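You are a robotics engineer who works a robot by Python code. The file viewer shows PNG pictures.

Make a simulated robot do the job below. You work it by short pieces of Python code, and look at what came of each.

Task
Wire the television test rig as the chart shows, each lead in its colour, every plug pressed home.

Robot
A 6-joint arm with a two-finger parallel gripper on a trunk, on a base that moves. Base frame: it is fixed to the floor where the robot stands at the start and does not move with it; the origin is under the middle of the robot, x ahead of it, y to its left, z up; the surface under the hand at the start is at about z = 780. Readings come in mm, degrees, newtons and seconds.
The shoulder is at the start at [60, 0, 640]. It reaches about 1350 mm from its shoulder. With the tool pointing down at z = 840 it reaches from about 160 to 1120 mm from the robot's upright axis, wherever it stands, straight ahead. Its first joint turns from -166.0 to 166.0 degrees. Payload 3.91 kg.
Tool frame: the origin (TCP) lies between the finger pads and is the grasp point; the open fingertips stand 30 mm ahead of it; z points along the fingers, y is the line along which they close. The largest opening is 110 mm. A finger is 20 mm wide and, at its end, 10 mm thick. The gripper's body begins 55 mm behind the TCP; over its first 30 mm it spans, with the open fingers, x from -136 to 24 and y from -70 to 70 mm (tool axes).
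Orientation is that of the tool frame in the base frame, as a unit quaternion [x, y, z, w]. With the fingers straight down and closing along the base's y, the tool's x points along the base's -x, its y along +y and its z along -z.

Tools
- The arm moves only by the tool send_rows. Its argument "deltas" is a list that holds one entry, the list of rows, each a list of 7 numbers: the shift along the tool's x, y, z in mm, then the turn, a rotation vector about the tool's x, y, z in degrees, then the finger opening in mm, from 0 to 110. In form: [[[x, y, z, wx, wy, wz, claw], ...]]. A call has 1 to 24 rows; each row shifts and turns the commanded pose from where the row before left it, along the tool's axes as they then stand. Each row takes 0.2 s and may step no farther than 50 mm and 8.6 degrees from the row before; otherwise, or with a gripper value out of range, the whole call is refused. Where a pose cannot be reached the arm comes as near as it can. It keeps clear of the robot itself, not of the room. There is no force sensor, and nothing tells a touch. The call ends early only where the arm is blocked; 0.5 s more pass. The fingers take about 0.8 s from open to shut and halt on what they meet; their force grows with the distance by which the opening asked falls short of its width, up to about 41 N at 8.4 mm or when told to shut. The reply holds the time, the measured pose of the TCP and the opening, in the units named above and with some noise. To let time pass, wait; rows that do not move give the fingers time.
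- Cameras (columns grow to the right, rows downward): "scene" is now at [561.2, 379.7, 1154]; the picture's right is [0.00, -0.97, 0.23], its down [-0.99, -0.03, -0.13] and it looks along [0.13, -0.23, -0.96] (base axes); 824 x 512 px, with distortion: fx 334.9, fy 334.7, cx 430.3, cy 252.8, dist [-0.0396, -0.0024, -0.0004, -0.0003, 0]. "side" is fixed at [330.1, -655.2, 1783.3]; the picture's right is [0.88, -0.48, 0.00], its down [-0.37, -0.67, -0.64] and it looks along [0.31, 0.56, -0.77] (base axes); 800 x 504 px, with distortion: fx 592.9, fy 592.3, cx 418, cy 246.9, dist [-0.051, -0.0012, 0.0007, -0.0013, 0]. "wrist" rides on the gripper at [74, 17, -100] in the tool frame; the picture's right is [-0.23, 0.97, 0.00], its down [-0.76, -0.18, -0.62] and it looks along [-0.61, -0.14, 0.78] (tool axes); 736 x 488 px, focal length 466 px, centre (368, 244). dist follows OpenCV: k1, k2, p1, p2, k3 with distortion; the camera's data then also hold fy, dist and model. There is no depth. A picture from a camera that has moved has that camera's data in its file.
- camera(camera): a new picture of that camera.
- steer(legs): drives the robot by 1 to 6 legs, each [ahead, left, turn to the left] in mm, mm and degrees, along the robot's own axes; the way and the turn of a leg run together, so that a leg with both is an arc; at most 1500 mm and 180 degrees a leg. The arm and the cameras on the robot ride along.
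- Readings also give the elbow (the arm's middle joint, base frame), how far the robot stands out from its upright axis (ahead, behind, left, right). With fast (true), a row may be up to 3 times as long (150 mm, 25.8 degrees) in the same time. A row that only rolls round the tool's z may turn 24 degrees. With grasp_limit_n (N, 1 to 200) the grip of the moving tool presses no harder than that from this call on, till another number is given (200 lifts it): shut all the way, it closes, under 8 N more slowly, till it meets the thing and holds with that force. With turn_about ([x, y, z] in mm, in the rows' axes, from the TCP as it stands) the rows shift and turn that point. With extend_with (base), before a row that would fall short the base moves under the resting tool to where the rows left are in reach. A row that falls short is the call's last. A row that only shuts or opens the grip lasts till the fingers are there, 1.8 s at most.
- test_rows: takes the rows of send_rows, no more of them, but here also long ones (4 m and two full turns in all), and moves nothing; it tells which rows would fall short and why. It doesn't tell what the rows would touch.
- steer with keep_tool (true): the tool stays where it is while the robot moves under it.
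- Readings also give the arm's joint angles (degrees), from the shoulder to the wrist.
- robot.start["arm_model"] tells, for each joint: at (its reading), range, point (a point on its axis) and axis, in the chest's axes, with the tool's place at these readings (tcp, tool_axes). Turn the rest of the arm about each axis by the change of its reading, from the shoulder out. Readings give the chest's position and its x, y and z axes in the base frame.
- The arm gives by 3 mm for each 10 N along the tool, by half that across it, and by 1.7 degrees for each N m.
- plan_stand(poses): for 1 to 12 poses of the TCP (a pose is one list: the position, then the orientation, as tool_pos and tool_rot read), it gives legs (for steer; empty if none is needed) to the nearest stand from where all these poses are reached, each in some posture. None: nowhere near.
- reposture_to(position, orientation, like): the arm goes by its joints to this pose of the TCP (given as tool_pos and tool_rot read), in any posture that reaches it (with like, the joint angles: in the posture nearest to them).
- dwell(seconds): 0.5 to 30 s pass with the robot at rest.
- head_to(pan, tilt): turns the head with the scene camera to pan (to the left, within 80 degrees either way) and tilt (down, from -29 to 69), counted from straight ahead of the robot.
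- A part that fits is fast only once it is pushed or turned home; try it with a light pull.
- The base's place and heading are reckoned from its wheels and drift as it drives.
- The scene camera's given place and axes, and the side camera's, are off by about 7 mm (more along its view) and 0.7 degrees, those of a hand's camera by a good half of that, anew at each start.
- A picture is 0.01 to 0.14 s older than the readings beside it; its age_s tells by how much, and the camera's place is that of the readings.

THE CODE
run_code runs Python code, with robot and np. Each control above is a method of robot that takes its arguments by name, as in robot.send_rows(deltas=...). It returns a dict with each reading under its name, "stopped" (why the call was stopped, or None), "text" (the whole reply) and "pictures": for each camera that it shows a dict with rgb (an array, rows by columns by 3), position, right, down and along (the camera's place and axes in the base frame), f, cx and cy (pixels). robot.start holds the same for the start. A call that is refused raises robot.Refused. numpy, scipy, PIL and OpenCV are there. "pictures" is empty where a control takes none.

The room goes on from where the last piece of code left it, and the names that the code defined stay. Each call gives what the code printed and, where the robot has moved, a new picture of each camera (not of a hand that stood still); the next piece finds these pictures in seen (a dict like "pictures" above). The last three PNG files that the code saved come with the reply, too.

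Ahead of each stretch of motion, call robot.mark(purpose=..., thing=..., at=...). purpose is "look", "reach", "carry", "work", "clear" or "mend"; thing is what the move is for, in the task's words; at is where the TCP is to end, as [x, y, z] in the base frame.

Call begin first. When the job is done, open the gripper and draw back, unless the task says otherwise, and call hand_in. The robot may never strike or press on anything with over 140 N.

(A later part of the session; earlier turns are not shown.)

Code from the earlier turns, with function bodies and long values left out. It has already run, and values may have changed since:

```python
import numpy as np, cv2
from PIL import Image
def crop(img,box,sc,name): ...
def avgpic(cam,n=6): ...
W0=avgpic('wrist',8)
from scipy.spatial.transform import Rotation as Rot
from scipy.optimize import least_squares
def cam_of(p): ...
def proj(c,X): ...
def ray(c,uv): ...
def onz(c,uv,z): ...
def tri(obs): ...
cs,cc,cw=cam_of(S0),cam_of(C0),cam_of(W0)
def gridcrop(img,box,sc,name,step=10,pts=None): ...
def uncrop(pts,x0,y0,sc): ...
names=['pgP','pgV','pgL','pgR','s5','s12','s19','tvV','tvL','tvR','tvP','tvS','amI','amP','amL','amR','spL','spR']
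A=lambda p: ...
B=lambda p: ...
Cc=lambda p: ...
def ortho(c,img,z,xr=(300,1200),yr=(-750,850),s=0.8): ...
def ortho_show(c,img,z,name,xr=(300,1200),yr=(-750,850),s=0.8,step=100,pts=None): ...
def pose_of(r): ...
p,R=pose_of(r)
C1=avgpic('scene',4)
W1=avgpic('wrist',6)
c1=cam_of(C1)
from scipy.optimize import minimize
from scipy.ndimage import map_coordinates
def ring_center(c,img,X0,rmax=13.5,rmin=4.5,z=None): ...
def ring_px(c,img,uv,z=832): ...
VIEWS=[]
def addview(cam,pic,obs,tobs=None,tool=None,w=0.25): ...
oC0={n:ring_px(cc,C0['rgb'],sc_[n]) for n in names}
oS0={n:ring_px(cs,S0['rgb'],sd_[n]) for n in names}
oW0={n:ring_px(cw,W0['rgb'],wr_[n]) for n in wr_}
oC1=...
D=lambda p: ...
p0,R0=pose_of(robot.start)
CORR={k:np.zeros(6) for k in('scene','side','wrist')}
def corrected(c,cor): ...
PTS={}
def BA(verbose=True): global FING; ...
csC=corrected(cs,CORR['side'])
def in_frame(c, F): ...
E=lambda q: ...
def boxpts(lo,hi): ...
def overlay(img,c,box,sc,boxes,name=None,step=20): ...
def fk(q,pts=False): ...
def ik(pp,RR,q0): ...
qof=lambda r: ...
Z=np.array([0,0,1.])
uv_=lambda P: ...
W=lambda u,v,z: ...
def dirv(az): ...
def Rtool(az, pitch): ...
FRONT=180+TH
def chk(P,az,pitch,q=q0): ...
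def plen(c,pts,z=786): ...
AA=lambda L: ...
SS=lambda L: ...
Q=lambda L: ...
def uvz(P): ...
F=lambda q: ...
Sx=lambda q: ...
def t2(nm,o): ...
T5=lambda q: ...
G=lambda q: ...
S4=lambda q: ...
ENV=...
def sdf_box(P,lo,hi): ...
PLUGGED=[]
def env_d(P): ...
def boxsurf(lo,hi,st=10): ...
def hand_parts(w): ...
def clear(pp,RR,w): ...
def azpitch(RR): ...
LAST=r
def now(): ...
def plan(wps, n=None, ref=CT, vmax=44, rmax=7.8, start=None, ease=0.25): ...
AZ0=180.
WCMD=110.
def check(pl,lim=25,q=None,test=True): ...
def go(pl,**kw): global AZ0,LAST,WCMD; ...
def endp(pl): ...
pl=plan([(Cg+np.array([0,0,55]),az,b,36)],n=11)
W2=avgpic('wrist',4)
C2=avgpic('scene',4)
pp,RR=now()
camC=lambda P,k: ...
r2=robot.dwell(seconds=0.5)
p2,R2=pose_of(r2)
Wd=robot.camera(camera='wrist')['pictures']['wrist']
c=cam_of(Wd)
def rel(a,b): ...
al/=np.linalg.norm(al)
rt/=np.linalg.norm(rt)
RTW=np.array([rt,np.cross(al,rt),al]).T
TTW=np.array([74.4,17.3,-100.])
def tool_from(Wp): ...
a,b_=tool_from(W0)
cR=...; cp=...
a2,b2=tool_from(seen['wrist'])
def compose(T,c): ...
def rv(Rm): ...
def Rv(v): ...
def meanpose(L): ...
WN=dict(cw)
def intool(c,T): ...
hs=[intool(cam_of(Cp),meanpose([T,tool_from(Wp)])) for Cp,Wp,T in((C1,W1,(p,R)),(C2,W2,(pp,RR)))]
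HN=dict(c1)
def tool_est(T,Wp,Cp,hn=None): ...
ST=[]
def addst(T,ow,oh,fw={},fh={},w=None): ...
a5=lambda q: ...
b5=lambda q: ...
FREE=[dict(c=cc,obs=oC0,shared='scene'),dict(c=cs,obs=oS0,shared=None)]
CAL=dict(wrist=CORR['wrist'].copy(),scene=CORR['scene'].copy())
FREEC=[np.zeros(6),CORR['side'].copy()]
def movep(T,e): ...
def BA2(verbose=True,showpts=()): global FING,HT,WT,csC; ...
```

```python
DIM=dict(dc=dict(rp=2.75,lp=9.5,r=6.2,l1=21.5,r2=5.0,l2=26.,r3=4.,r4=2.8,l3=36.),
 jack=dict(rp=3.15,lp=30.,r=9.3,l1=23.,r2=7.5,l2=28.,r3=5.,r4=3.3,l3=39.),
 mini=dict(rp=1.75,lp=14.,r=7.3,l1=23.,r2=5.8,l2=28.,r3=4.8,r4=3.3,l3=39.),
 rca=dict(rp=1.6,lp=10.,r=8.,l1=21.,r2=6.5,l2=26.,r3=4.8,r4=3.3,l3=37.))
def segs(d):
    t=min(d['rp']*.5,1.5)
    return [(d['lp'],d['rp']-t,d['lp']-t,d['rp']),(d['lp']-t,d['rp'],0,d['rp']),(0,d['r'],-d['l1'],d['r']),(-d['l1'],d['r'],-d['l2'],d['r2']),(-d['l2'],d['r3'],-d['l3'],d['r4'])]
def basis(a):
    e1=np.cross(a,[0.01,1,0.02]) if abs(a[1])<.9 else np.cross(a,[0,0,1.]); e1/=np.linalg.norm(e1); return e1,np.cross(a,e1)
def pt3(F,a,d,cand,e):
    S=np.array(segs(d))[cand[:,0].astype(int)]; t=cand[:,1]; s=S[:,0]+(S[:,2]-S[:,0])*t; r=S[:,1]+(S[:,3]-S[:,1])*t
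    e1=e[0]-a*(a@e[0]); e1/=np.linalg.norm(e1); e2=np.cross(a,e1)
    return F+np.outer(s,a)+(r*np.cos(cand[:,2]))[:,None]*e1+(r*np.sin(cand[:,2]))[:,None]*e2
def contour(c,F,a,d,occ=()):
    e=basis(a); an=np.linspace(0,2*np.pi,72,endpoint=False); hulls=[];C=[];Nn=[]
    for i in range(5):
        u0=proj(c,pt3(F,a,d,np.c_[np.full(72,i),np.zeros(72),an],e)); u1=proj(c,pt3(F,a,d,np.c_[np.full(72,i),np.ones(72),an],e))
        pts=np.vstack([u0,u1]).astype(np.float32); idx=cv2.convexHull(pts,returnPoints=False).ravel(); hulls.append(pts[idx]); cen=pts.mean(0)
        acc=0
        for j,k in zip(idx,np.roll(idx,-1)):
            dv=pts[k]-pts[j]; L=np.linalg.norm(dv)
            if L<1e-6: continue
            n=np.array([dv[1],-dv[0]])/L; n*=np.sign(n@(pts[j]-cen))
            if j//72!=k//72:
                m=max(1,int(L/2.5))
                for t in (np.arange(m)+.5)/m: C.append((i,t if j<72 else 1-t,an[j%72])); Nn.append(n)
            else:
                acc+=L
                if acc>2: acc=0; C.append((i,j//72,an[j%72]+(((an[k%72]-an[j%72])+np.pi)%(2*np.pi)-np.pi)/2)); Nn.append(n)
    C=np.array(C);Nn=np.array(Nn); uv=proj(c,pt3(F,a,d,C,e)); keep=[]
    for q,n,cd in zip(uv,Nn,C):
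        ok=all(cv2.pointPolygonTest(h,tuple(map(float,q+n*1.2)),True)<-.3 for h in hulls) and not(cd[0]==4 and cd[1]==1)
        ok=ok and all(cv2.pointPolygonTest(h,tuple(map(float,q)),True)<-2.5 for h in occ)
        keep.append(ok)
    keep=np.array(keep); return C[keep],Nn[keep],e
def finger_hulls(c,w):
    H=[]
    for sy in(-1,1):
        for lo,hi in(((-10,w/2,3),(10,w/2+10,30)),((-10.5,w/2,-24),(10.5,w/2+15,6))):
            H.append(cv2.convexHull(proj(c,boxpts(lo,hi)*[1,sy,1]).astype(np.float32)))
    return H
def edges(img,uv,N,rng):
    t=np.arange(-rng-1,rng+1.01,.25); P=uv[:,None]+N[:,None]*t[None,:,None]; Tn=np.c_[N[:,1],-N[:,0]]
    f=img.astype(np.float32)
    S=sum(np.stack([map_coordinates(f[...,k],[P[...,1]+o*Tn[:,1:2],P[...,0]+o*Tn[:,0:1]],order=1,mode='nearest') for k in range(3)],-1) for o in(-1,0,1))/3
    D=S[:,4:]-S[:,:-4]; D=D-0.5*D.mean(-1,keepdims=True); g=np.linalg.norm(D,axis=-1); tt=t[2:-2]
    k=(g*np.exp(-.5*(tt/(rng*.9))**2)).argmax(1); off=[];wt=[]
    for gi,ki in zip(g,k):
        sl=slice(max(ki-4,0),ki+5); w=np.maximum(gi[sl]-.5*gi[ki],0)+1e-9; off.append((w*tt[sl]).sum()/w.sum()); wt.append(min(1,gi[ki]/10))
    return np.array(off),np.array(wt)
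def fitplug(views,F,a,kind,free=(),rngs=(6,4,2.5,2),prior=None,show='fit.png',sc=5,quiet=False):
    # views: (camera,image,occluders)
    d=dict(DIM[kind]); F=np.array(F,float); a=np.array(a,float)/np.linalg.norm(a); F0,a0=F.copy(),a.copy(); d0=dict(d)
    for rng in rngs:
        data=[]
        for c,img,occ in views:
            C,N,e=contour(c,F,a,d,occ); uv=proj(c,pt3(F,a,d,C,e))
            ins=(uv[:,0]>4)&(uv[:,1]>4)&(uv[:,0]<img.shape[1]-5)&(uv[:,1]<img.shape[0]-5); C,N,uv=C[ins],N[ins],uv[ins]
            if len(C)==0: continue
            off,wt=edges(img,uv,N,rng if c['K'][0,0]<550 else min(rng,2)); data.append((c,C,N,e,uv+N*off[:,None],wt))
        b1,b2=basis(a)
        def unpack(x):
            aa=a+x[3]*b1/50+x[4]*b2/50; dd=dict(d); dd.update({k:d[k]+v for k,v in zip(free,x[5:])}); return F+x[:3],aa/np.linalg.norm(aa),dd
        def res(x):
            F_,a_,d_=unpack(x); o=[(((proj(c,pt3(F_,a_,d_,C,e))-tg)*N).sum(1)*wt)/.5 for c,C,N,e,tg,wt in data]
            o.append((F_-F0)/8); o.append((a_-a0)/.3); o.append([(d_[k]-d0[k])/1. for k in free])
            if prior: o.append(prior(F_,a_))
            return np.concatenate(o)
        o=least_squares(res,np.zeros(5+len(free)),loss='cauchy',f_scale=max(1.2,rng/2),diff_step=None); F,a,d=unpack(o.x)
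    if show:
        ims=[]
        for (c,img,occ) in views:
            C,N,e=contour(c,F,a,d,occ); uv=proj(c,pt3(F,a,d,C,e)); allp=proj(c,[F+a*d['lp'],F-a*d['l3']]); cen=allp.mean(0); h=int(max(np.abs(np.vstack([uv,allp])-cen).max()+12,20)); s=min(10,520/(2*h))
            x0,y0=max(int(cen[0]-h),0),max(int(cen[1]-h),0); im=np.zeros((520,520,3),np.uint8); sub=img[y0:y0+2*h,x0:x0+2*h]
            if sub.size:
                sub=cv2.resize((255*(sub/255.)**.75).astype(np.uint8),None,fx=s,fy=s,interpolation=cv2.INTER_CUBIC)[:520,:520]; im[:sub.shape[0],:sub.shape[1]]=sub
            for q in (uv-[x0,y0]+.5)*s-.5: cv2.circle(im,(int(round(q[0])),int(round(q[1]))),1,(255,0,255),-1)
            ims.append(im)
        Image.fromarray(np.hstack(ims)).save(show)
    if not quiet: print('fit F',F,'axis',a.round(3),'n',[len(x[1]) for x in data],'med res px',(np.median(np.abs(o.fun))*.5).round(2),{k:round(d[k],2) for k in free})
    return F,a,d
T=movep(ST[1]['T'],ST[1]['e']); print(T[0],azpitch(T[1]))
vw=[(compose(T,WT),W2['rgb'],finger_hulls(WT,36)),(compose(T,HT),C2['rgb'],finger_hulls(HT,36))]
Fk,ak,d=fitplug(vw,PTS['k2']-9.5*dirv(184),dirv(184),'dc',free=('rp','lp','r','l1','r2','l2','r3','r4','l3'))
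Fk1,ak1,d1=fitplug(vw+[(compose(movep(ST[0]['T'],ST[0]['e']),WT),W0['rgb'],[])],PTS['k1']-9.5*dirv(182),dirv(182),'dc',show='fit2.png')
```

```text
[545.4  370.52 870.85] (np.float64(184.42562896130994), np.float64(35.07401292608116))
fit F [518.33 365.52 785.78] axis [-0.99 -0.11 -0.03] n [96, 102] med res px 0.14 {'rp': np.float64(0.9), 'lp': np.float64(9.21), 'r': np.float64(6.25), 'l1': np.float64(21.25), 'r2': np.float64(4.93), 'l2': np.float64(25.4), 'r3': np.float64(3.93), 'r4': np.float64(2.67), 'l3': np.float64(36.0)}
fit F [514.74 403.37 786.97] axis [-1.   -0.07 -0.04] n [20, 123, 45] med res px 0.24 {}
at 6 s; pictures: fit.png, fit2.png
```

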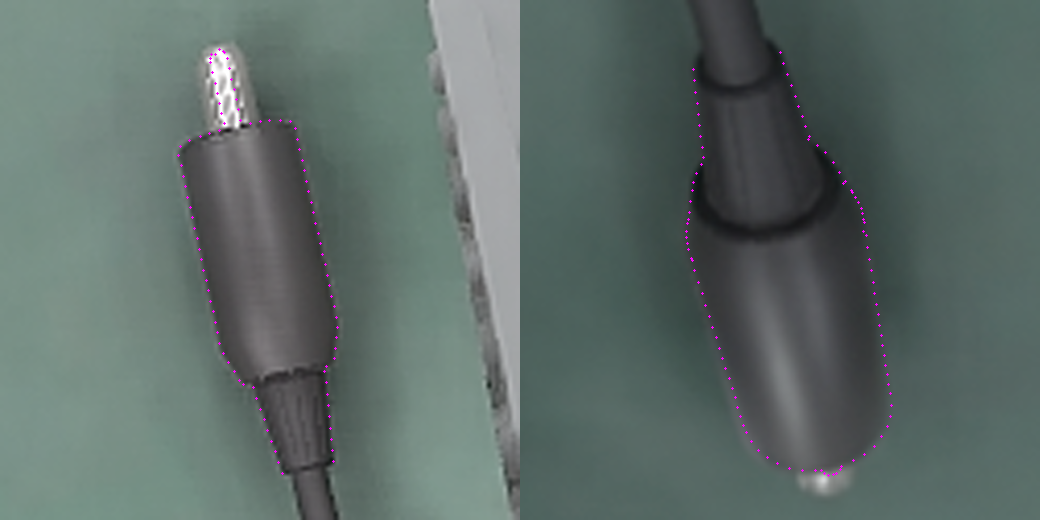

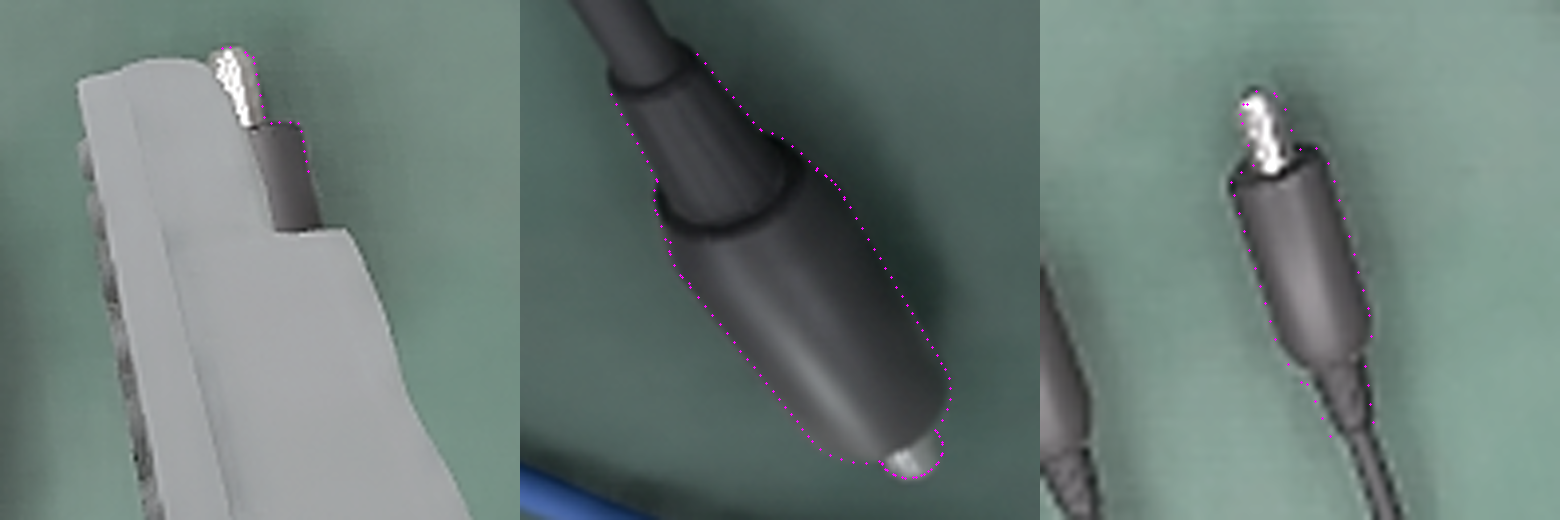

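```python
DIM['dc'].update(lp=9.3,r=6.25,l1=21.3,r2=4.95,l2=25.5,r3=3.95,r4=2.7,l3=35.8)
ZT=780.; ZB=835.5
for k,(lo,hi) in ENV.items():
    if k not in('wall','shelf'): ENV[k]=((lo[0]-1.5,lo[1]-1,lo[2]),(hi[0]-1.5,hi[1]-1,hi[2]-(3 if k=='table' else 1.7)))
Fk,ak,_=fitplug(vw,Fk,ak,'dc',show=None)
CUR=T
def now(): return CUR
def go(pl,**kw):
    global LAST,AZ0,WCMD,CUR,PW,PH
    rows=pl['rows']
    for i in range(0,len(rows),24):
        LAST=robot.send_rows(deltas=[rows[i:i+24]],**kw)
        if LAST['stopped']: print('STOPPED',LAST['stopped'],LAST['text']); break
    AZ0=pl['az']; WCMD=rows[-1][6]
    PW=avgpic('wrist',3); PH=avgpic('scene',3)
    CUR=tool_est(pose_of(LAST),PW,PH); e=pl['poses'][-1]
    print('t',LAST['t'],'pos',CUR[0],'err',CUR[0]-e[0],'rot err',rv(CUR[1]@e[1].T),'w',LAST['width'],'q',qof(LAST))
def grasp_pt(F,a,kind,b,c=0.9,az=None):
    az=np.degrees(np.arctan2(a[1],a[0])) if az is None else az
    az=AZ0+((az-AZ0+180)%360-180)
    m=20*np.cos(np.radians(b))+3.2
    mid=F-a*13; C=F-a*m; C[2]=mid[2]-DIM[kind]['r']+c
    return C,az
def add_close(pl,w=0):
    pl['rows'].append([0,0,0,0,0,0,w]); e=pl['poses'][-1]; pl['poses'].append((e[0],e[1],12)); return pl
C,az=grasp_pt(Fk,ak,'dc',35); print(C,az)
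pl=add_close(plan([(C,az,35,26)],n=6)); check(pl,test=False)
robot.mark(purpose="reach",thing="black lead, first plug",at=endp(pl))
go(pl)
def hviews(w=None):
    w=LAST['width'] if w is None else w
    return [(WT,PW['rgb'],finger_hulls(WT,w)),(HT,PH['rgb'],finger_hulls(HT,w))]
e=pl['poses'][-1]; Ft0=e[1].T@(Fk-e[0]); at0=e[1].T@ak; print('expected',Ft0,at0)
Ft,at,_=fitplug(hviews(),Ft0,at0,'dc')
```

```text
fit F [518.36 365.59 784.85] axis [-0.99 -0.11 -0.08] n [94, 103] med res px 0.21 {}
[537.77 367.68 780.49] 186.13753704589442
rows 7 max step 13.2 0.4 qmin [-32.  14.  98.  15.  94.  23.] qmax [-32.  16. 102.  16.  99.  26.] dq [0. 0. 1. 0. 1. 1.] OK
  near: {('finger', 'table'): (np.float64(0.5), 6), ('head', 'table'): (np.float64(11.6), 6)}
t 8.0 pos [548.47 365.47 811.25] err [ 1.73 -3.17  0.44] rot err [ 0.09  0.03 -0.06] w 10.7 q [-32.1  15.6 102.3  14.6  93.9  22.8]
expected [ 8.5  -0.   37.63] [ 0.77 -0.    0.63]
fit F [ 9.86 -0.27 38.16] axis [ 0.81 -0.02  0.58] n [59, 34] med res px 0.25 {}
at 8 s; pictures: scene, wrist, side, fit.png
```

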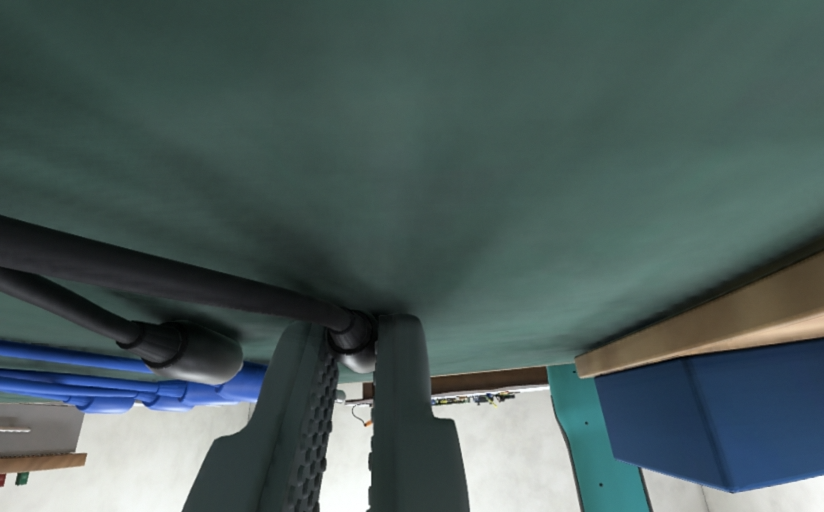

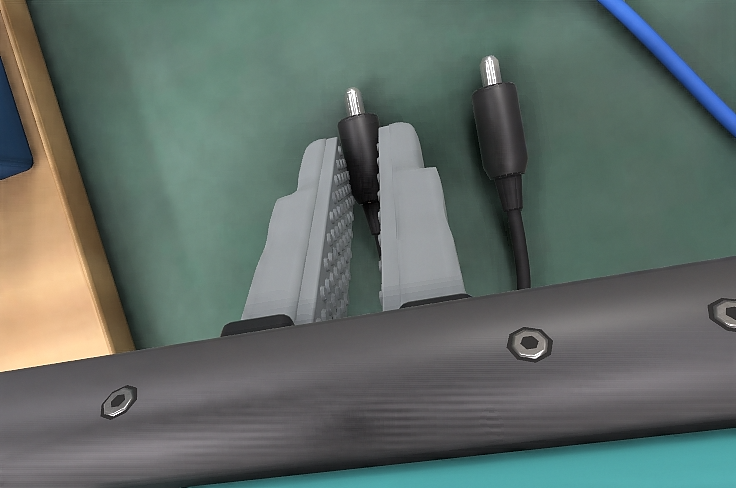

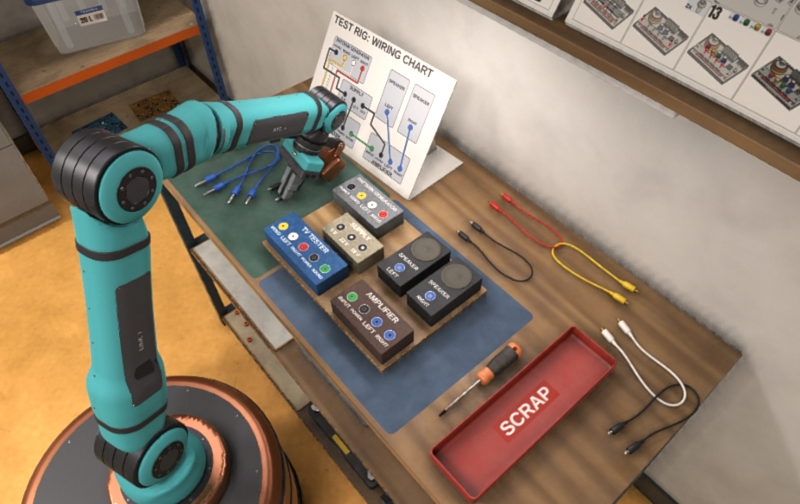

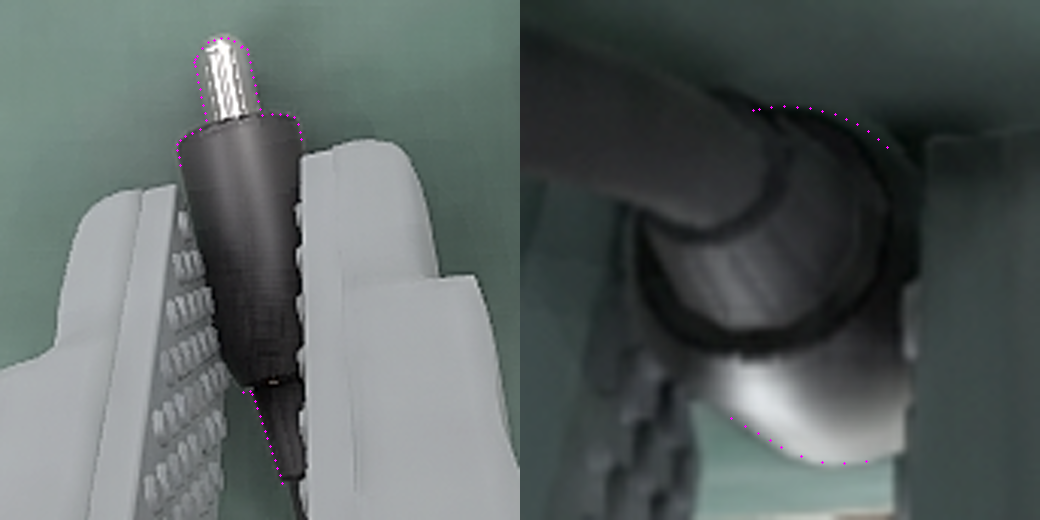

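```python
DIM['dc'].update(rp=2.3)
print('reading',pose_of(LAST)[0],'wrist',tool_from(PW)[0],'planned',e[0])
Fk1,ak1,_=fitplug(vw,Fk1,ak1,'dc',show=None)
Fk,ak,_=fitplug(vw,Fk,ak,'dc',show=None)
f1,a1,d=fitplug(hviews(),e[1].T@(Fk1-e[0]),e[1].T@ak1,'dc',free=('r','l1','r2','l2','r3','r4','l3'),rngs=(8,6,4,2.5,2),show='fit2.png')
print('tool from k1',Fk1-e[1]@f1, 'axis world',e[1]@a1)
Ft,at,_=fitplug(hviews(),Ft,at,'dc')
```

```text
reading [548.6 365.4 811.6] wrist [548.21 364.93 811.18] planned [546.74 368.64 810.8 ]
fit F [514.81 403.31 787.25] axis [-1.   -0.09 -0.01] n [20, 123] med res px 0.12 {}
fit F [518.36 365.63 784.99] axis [-0.99 -0.1  -0.07] n [93, 103] med res px 0.19 {}
fit F [ 9.82 40.31 37.65] axis [0.82 0.   0.57] n [141, 138] med res px 0.24 {'r': np.float64(6.4), 'l1': np.float64(20.77), 'r2': np.float64(4.81), 'l2': np.float64(25.31), 'r3': np.float64(3.99), 'r4': np.float64(2.53), 'l3': np.float64(35.82)}
tool from k1 [548.59 366.4  812.46] axis world [-0.99 -0.11  0.  ]
fit F [ 9.94 -0.01 38.31] axis [ 0.81 -0.01  0.58] n [60, 34] med res px 0.36 {}
at 8 s; pictures: fit2.png, fit.png
```

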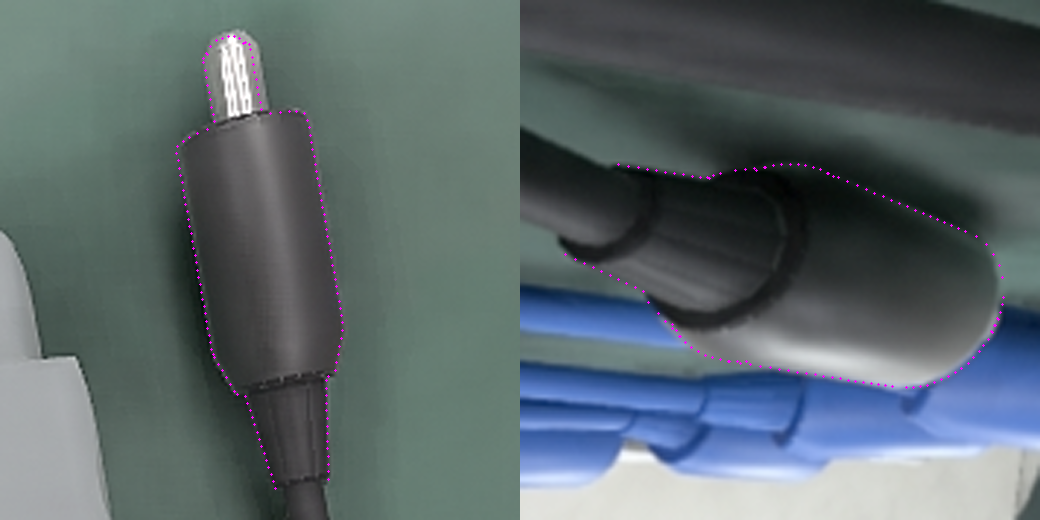

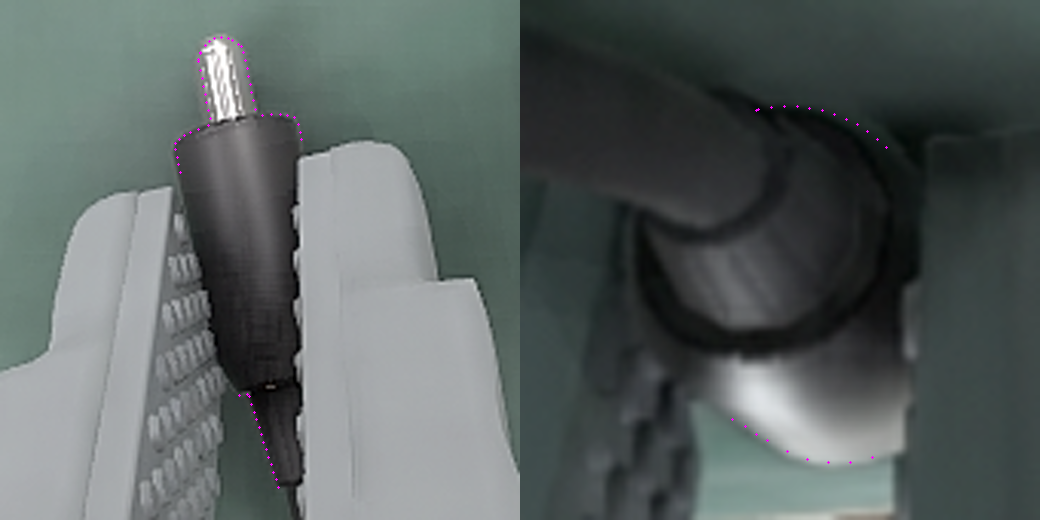

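```python
DIM['dc'].update(rp=2.6,lp=9.6,r=6.3,l1=21.,r2=4.9,l2=25.4,r4=2.6)
Ft,at,_=fitplug(hviews(),Ft,at,'dc',show=None,prior=lambda F,a:[F[1]/.3,a[1]/.01])
GW,GH=PW,PH
def pit(at): return -np.degrees(np.arctan2(at[0],at[2]))
LOG=[]
S=PTS['s5']; P0=CUR[0]+CUR[1]@Ft
pl=plan([(P0+np.array([0,-8,75]),187,18,0),(W(605,150,915),190,-25,0),(W(617,55,895),FRONT,-50,0),(S+Z*(9.6+14),FRONT,pit(at),0)],ref=Ft,n=20); check(pl)
```

```text
fit F [ 9.8  -0.18 38.22] axis [ 0.81 -0.01  0.58] n [58, 36] med res px 0.33 {}
rows 20 max step 25.7 6.1 qmin [-35. -18. 101. -38.  11.  23.] qmax [-20.  16. 135.  14.  94.  42.] dq [3. 3. 4. 5. 8. 5.] OK
  near: {('finger', 'table'): (np.float64(5.1), 0), ('head', 'table'): (np.float64(17.4), 0)}
  test: every row is in reach
at 8 s; pictures: scene, wrist, side
```

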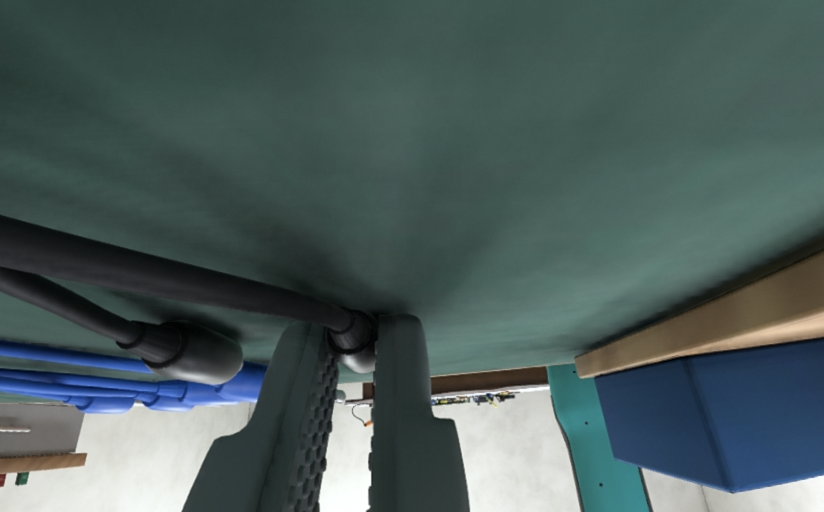

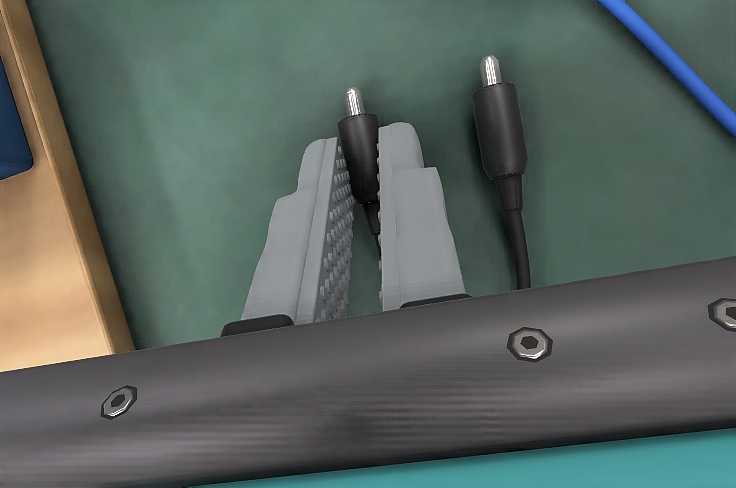

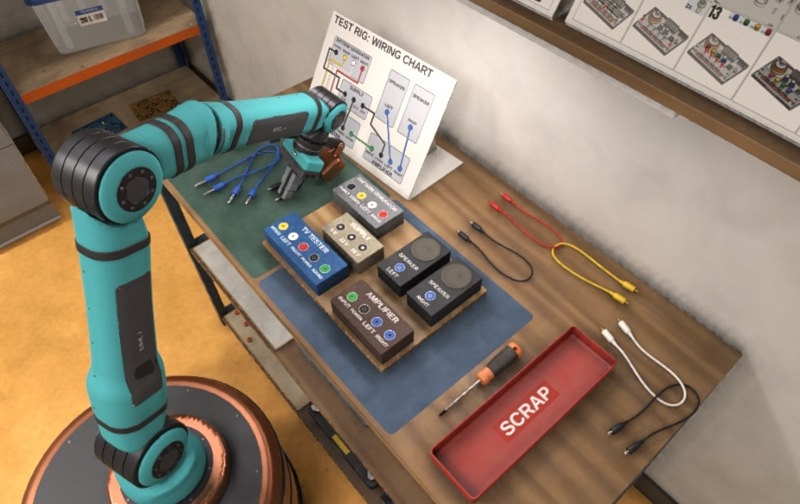

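```python
def tmul(A,B): return A[0]+A[1]@B[0],A[1]@B[1]
def tinv(A): return -A[1].T@A[0],A[1].T
Ts=tool_est((p,R),W1,C1)
CMD=tmul(tmul(Ts,tmul(tinv(tool_from(W0)),(cp,cR))),tmul(tinv(T),(e[0],e[1]))); print('cmd',CMD[0],'cur',CUR[0])
def send(rows,**kw):
    global LAST,WCMD,CUR,PW,PH,CMD
    LAST=robot.send_rows(deltas=[rows],**kw)
    if LAST['stopped']: print('STOPPED',LAST['stopped'],LAST['text'])
    for rw in rows: CMD=tmul(CMD,(np.array(rw[:3]),Rv(rw[3:6])))
    WCMD=rows[-1][6]
def look(n=3):
    global PW,PH,CUR
    PW=avgpic('wrist',n); PH=avgpic('scene',n); CUR=tool_est(pose_of(LAST),PW,PH)
    LOG.append((qof(LAST),CMD,CUR,pose_of(LAST)))
def go(pl,**kw):
    global AZ0
    rows=pl['rows']
    for i in range(0,len(rows),24):
        send(rows[i:i+24],**kw)
        if LAST['stopped']: break
    AZ0=pl['az']; look(); e=pl['poses'][-1]
    print('t',LAST['t'],'pos',CUR[0],'err',CUR[0]-e[0],'vs cmd',CUR[0]-CMD[0],'rot err',rv(CUR[1]@e[1].T),'w',LAST['width'],'q',qof(LAST))
robot.mark(purpose="carry",thing="black lead to the supply's 5 V socket",at=endp(pl))
go(pl)
Ft2,at2,_=fitplug(hviews(),Ft,at,'dc')
```

```text
cmd [548.99 367.15 810.14] cur [548.47 365.47 811.25]
t 13.2 pos [569.24 161.79 889.54] err [-0.45  0.08  0.22] vs cmd [-1.26 -1.56  1.5 ] rot err [-0.05 -0.1   0.24] w 10.7 q [-20.2 -18.2 135.4 -37.3  10.6  41.3]
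fit F [10.17 -0.01 37.68] axis [ 0.83 -0.    0.55] n [60, 33] med res px 0.19 {}
at 13 s; pictures: scene, wrist, side, fit.png
```

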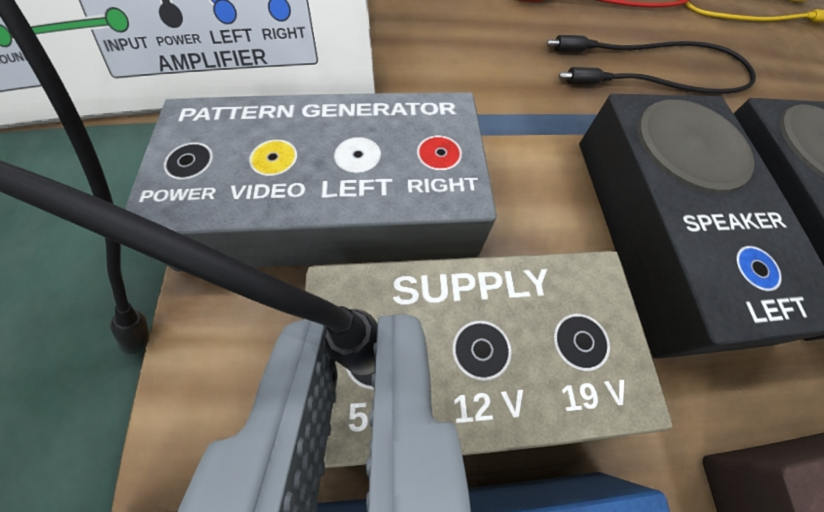

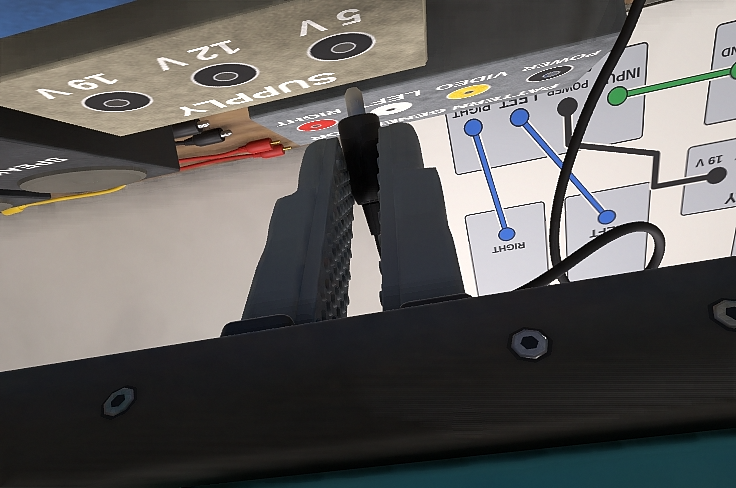

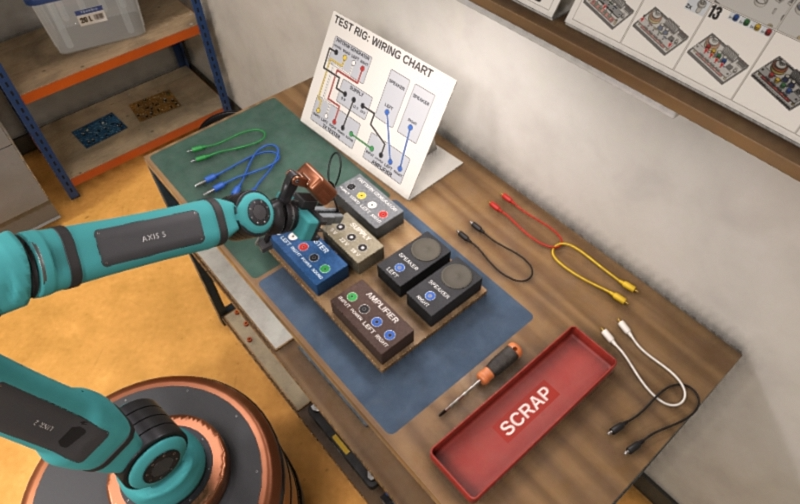

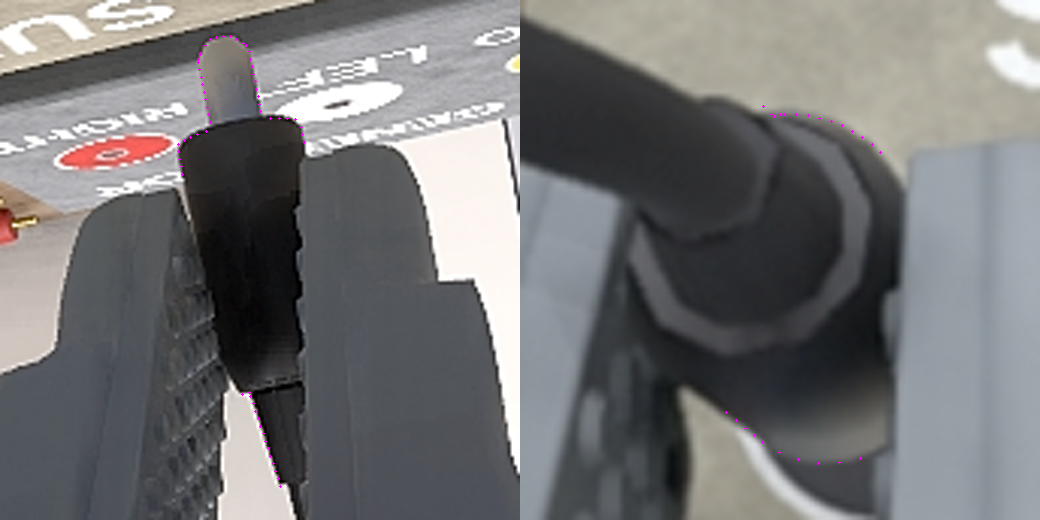

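```python
_contour0=contour
def contour(c,F,a,d,occ=()):
    C,N,e=_contour0(c,F,a,d,occ)
    an=np.linspace(0,2*np.pi,36,endpoint=False); C2_=[];N2=[]
    hull=lambda i:cv2.convexHull(np.vstack([proj(c,pt3(F,a,d,np.c_[np.full(36,i),np.full(36,t),an],e)) for t in(0,1)]).astype(np.float32))
    h4=hull(4); old=proj(c,pt3(F,a,d,C,e)) if len(C) else np.zeros((1,2))
    for seg,t in((3,1),(4,1)):
        cd=np.c_[np.full(36,seg),np.full(36,t),an]; P=pt3(F,a,d,cd,e); uv=proj(c,P); cen=P.mean(0); tg=np.roll(uv,-1,0)-np.roll(uv,1,0); n=np.c_[tg[:,1],-tg[:,0]]; n/=np.linalg.norm(n,axis=1)[:,None]+1e-9
        vd=c['c']-cen; vd/=np.linalg.norm(vd)
        if vd@a>-0.5: continue
        side=vd-a*(vd@a); side/=np.linalg.norm(side)
        for k in range(36):
            rad=(P[k]-cen)/np.linalg.norm(P[k]-cen); q=tuple(map(float,uv[k]))
            ok=(cv2.pointPolygonTest(h4,q,True)<-2) if seg==3 else rad@side>.6
            if ok and all(cv2.pointPolygonTest(h,q,True)<-2.5 for h in occ) and np.linalg.norm(old-uv[k],axis=1).min()>2: C2_.append(cd[k]); N2.append(n[k])
    if C2_: C=np.vstack([C.reshape(-1,3),C2_]); N=np.vstack([N.reshape(-1,2),N2])
    return C,N,e
def sockets_seen(T,cam,img,w,skip=(),thr=14):
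    c=compose(T,cam); H=finger_hulls(cam,w); out={}
    for n in names:
        if n in PLUGGED or n in skip: continue
        X=PTS[n]; dv=X-c['c']; dist=np.linalg.norm(dv)
        if dv@c['R'][:,2]<.5*dist or -dv[2]/dist<.2 or dist>420: continue
        rim=proj(c,X+12.5*np.array([dirv(a) for a in range(0,360,30)]))
        if rim.min()<2 or rim[:,0].max()>img.shape[1]-3 or rim[:,1].max()>img.shape[0]-3: continue
        if cam is WT and np.any(rim[:,1]>365-rim[:,0]*.155): continue
        if any(cv2.pointPolygonTest(h,tuple(map(float,q)),True)>-2 for h in H for q in rim): continue
        uv,X2,rs=ring_center(c,img,X,rmax=12.8,rmin=2.0)
        out[n]=(uv,round(float(rs),1),(X2-X)[:2].round(1))
    return out
ow=sockets_seen(CUR,WT,PW['rgb'],10.7); oh=sockets_seen(CUR,HT,PH['rgb'],10.7,skip=['s5'])
print(ow);print(oh)
a=gridcrop(PW['rgb'],(60,10,420,170),3.5,None,20,[v[0] for v in ow.values()]); b_=gridcrop(PH['rgb'],(290,300,650,440),3.5,None,20,[v[0] for v in oh.values()])
Image.fromarray(np.vstack([a,b_])).save('a.png')
Ft2,at2,_=fitplug(hviews(),Ft2,at2,'dc',rngs=(3,2,1.5),free=('r2','r4','l3'))
print(pit(at2),pit(at))
```

```text
{'pgP': (array([550.06,  70.19]), 45.6, array([-1. , -0.6])), 'pgV': (array([468.35,  91.66]), 17.1, array([4.9, 1.2])), 'pgL': (array([390.96, 106.44]), 47.3, array([0., 0.])), 'pgR': (array([316.87, 124.98]), 25.1, array([ 4.2, -0.2])), 's5': (array([342.41,  42.8 ]), 47.3, array([0.1, 0. ])), 's12': (array([225.25,  75.64]), 24.8, array([ 3.4, -0.7])), 's19': (array([117.81, 101.63]), 27.8, array([ 3., -1.]))}
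{'pgP': (array([187.56, 159.79]), 19.1, array([1.8, 1.6])), 'pgV': (array([272.42, 156.43]), 8.3, array([1.9, 1.1])), 'pgL': (array([357.48, 153.82]), 5.2, array([2.1, 0.3])), 'pgR': (array([439.26, 151.88]), 16.0, array([ 2.1, -0.1])), 's12': (array([481.71, 349.07]), 5.9, array([ 1. , -0.6])), 's19': (array([581.95, 340.96]), 19.7, array([ 1.2, -1. ])), 'spL': (array([758.97, 267.6 ]), 14.5, array([ 1.6, -1.8]))}
fit F [10.12 -0.03 37.78] axis [ 0.83 -0.    0.56] n [61, 60] med res px 0.22 {'r2': np.float64(4.73), 'r4': np.float64(2.65), 'l3': np.float64(36.13)}
-56.087551324028325 -54.41033431038241
at 13 s; pictures: a.png, fit.png
```

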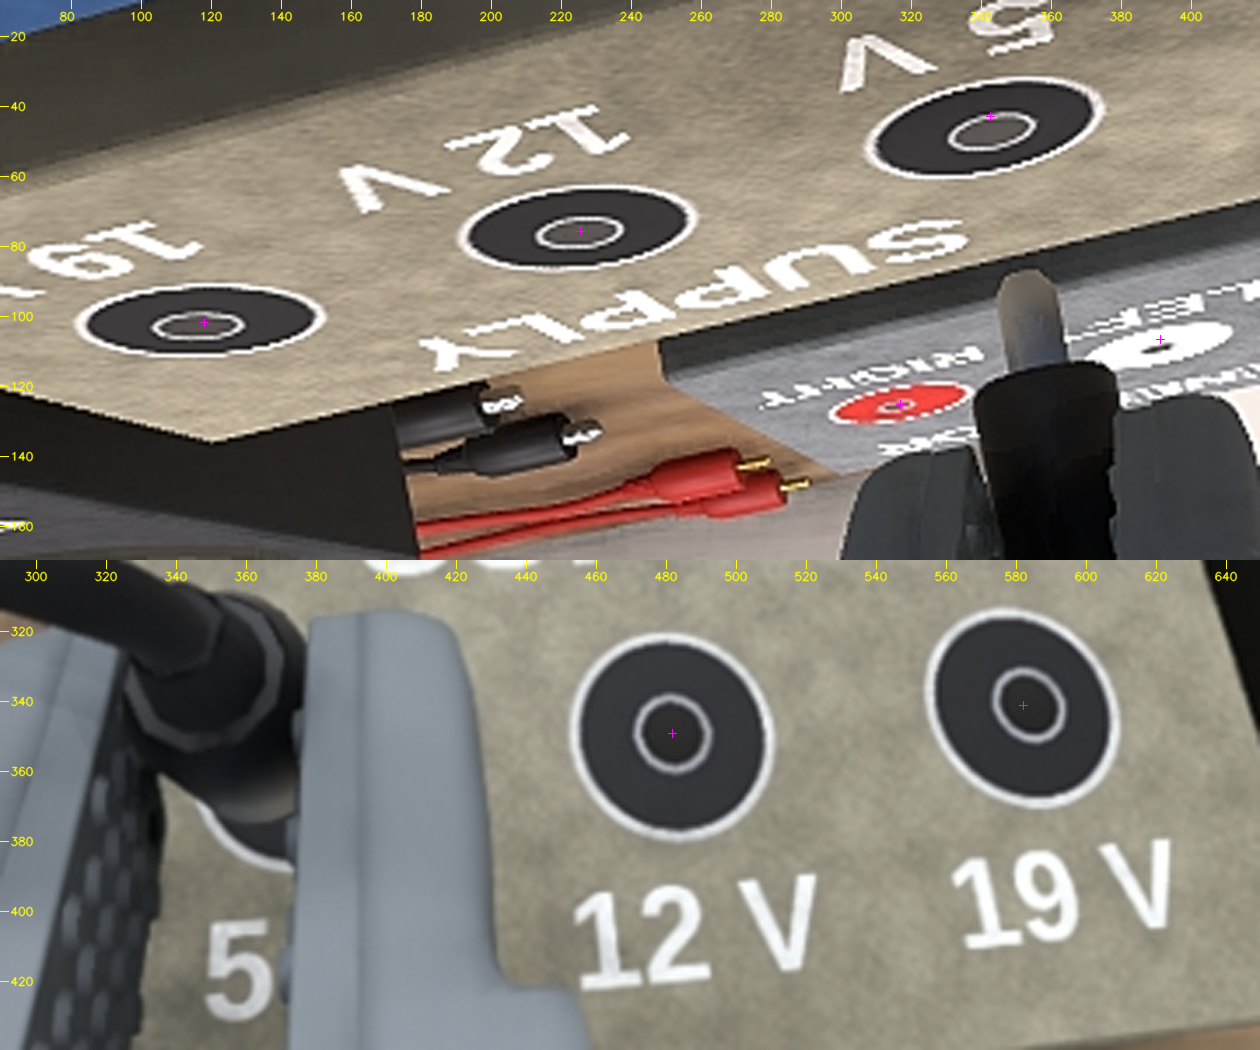

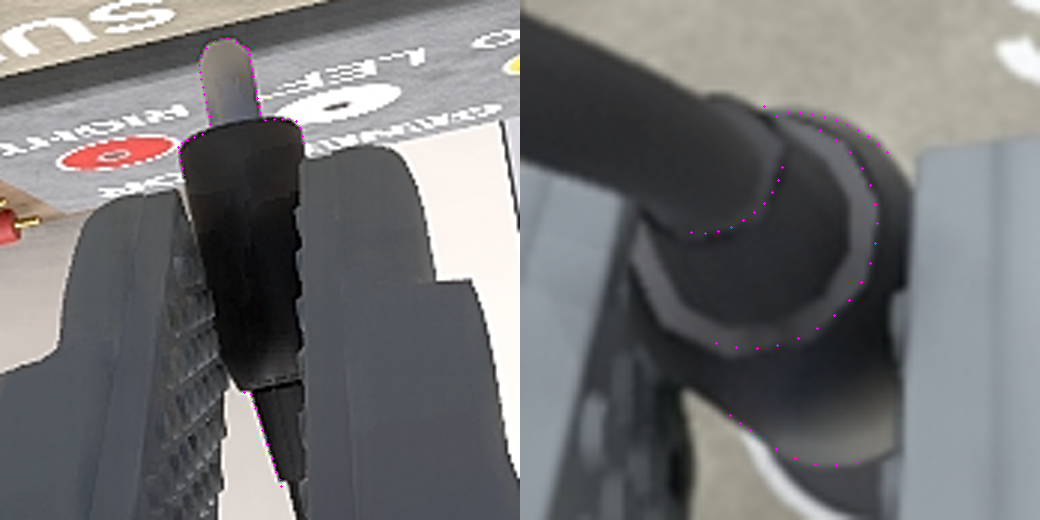

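```python
def ring_center(c,img,X0,rmax=11.8,rmin=1.5,search=6):
    X0=np.array(X0,float); f=img.astype(np.float32)
    rs=np.arange(rmin,rmax,0.35); an=np.linspace(0,2*np.pi,48,endpoint=False)
    off=np.c_[np.outer(rs,np.cos(an)).ravel(),np.outer(rs,np.sin(an)).ravel(),np.zeros(len(rs)*48)]
    def samp(d):
        uv=proj(c,X0+np.r_[d,0]+off).astype(np.float32).reshape(len(rs),48,2)
        return np.stack([map_coordinates(f[...,k],[uv[...,1],uv[...,0]],order=1,mode='nearest') for k in range(3)],-1)
    def sc(d):
        s=samp(d); m=np.median(s,1,keepdims=True); return np.abs(s-m).mean()/(np.abs(s-np.median(s,(0,1))).mean()+1)
    g=np.arange(-search,search+.1,.75); best=min(((sc((a,b)),a,b) for a in g for b in g))
    def res(d):
        s=samp(d); return (s-s.mean(1,keepdims=True)).ravel()
    o=minimize(lambda d:np.sqrt(res(d)**2+100).mean(),best[1:],method='Nelder-Mead',options=dict(initial_simplex=np.array(best[1:])+np.array([[0,0],[.4,0],[0,.4]]),xatol=.02,fatol=1e-3))
    X=X0+np.r_[o.x,0]
    return proj(c,X)[0],X,sc(o.x)*100
ow=sockets_seen(CUR,WT,PW['rgb'],10.7); oh=sockets_seen(CUR,HT,PH['rgb'],10.7,skip=['s5'])
print(ow);print(oh)
a=gridcrop(PW['rgb'],(60,10,600,170),2.5,None,20,[v[0] for v in ow.values()]); b_=gridcrop(PH['rgb'],(130,120,805,390),2,None,20,[v[0] for v in oh.values()])
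Image.fromarray(np.vstack([a,b_])).save('a.png')
a=gridcrop(PW['rgb'],(310,105,410,215),6,None,10); b_=gridcrop(PH['rgb'],(300,300,410,410),6,None,10)
Image.fromarray(np.hstack([a,b_])).save('b.png')
```

```text
{'pgP': (array([549.08,  73.59]), 39.4, array([4.8, 1.7])), 'pgV': (array([468.27,  91.66]), 43.6, array([4.8, 1.2])), 'pgL': (array([391.09, 108.74]), 43.6, array([4.7, 0.7])), 'pgR': (array([316.88, 124.98]), 43.6, array([ 4.2, -0.2])), 's5': (array([341.09,  47.13]), 31.0, array([ 3.3, -0.3])), 's12': (array([225.26,  75.62]), 27.5, array([ 3.4, -0.7])), 's19': (array([117.83, 101.64]), 31.6, array([ 3.1, -1. ]))}
{'pgP': (array([187.6, 159.8]), 25.1, array([1.8, 1.5])), 'pgV': (array([272.43, 156.43]), 19.3, array([1.9, 1.1])), 'pgL': (array([357.47, 153.82]), 11.5, array([2.1, 0.3])), 'pgR': (array([439.19, 151.89]), 22.0, array([ 2.1, -0.1])), 's12': (array([481.71, 349.05]), 8.8, array([ 1. , -0.6])), 's19': (array([581.9 , 340.97]), 23.0, array([ 1.2, -1. ])), 'spL': (array([758.96, 267.6 ]), 21.9, array([ 1.6, -1.8]))}
at 13 s; pictures: a.png, b.png
```

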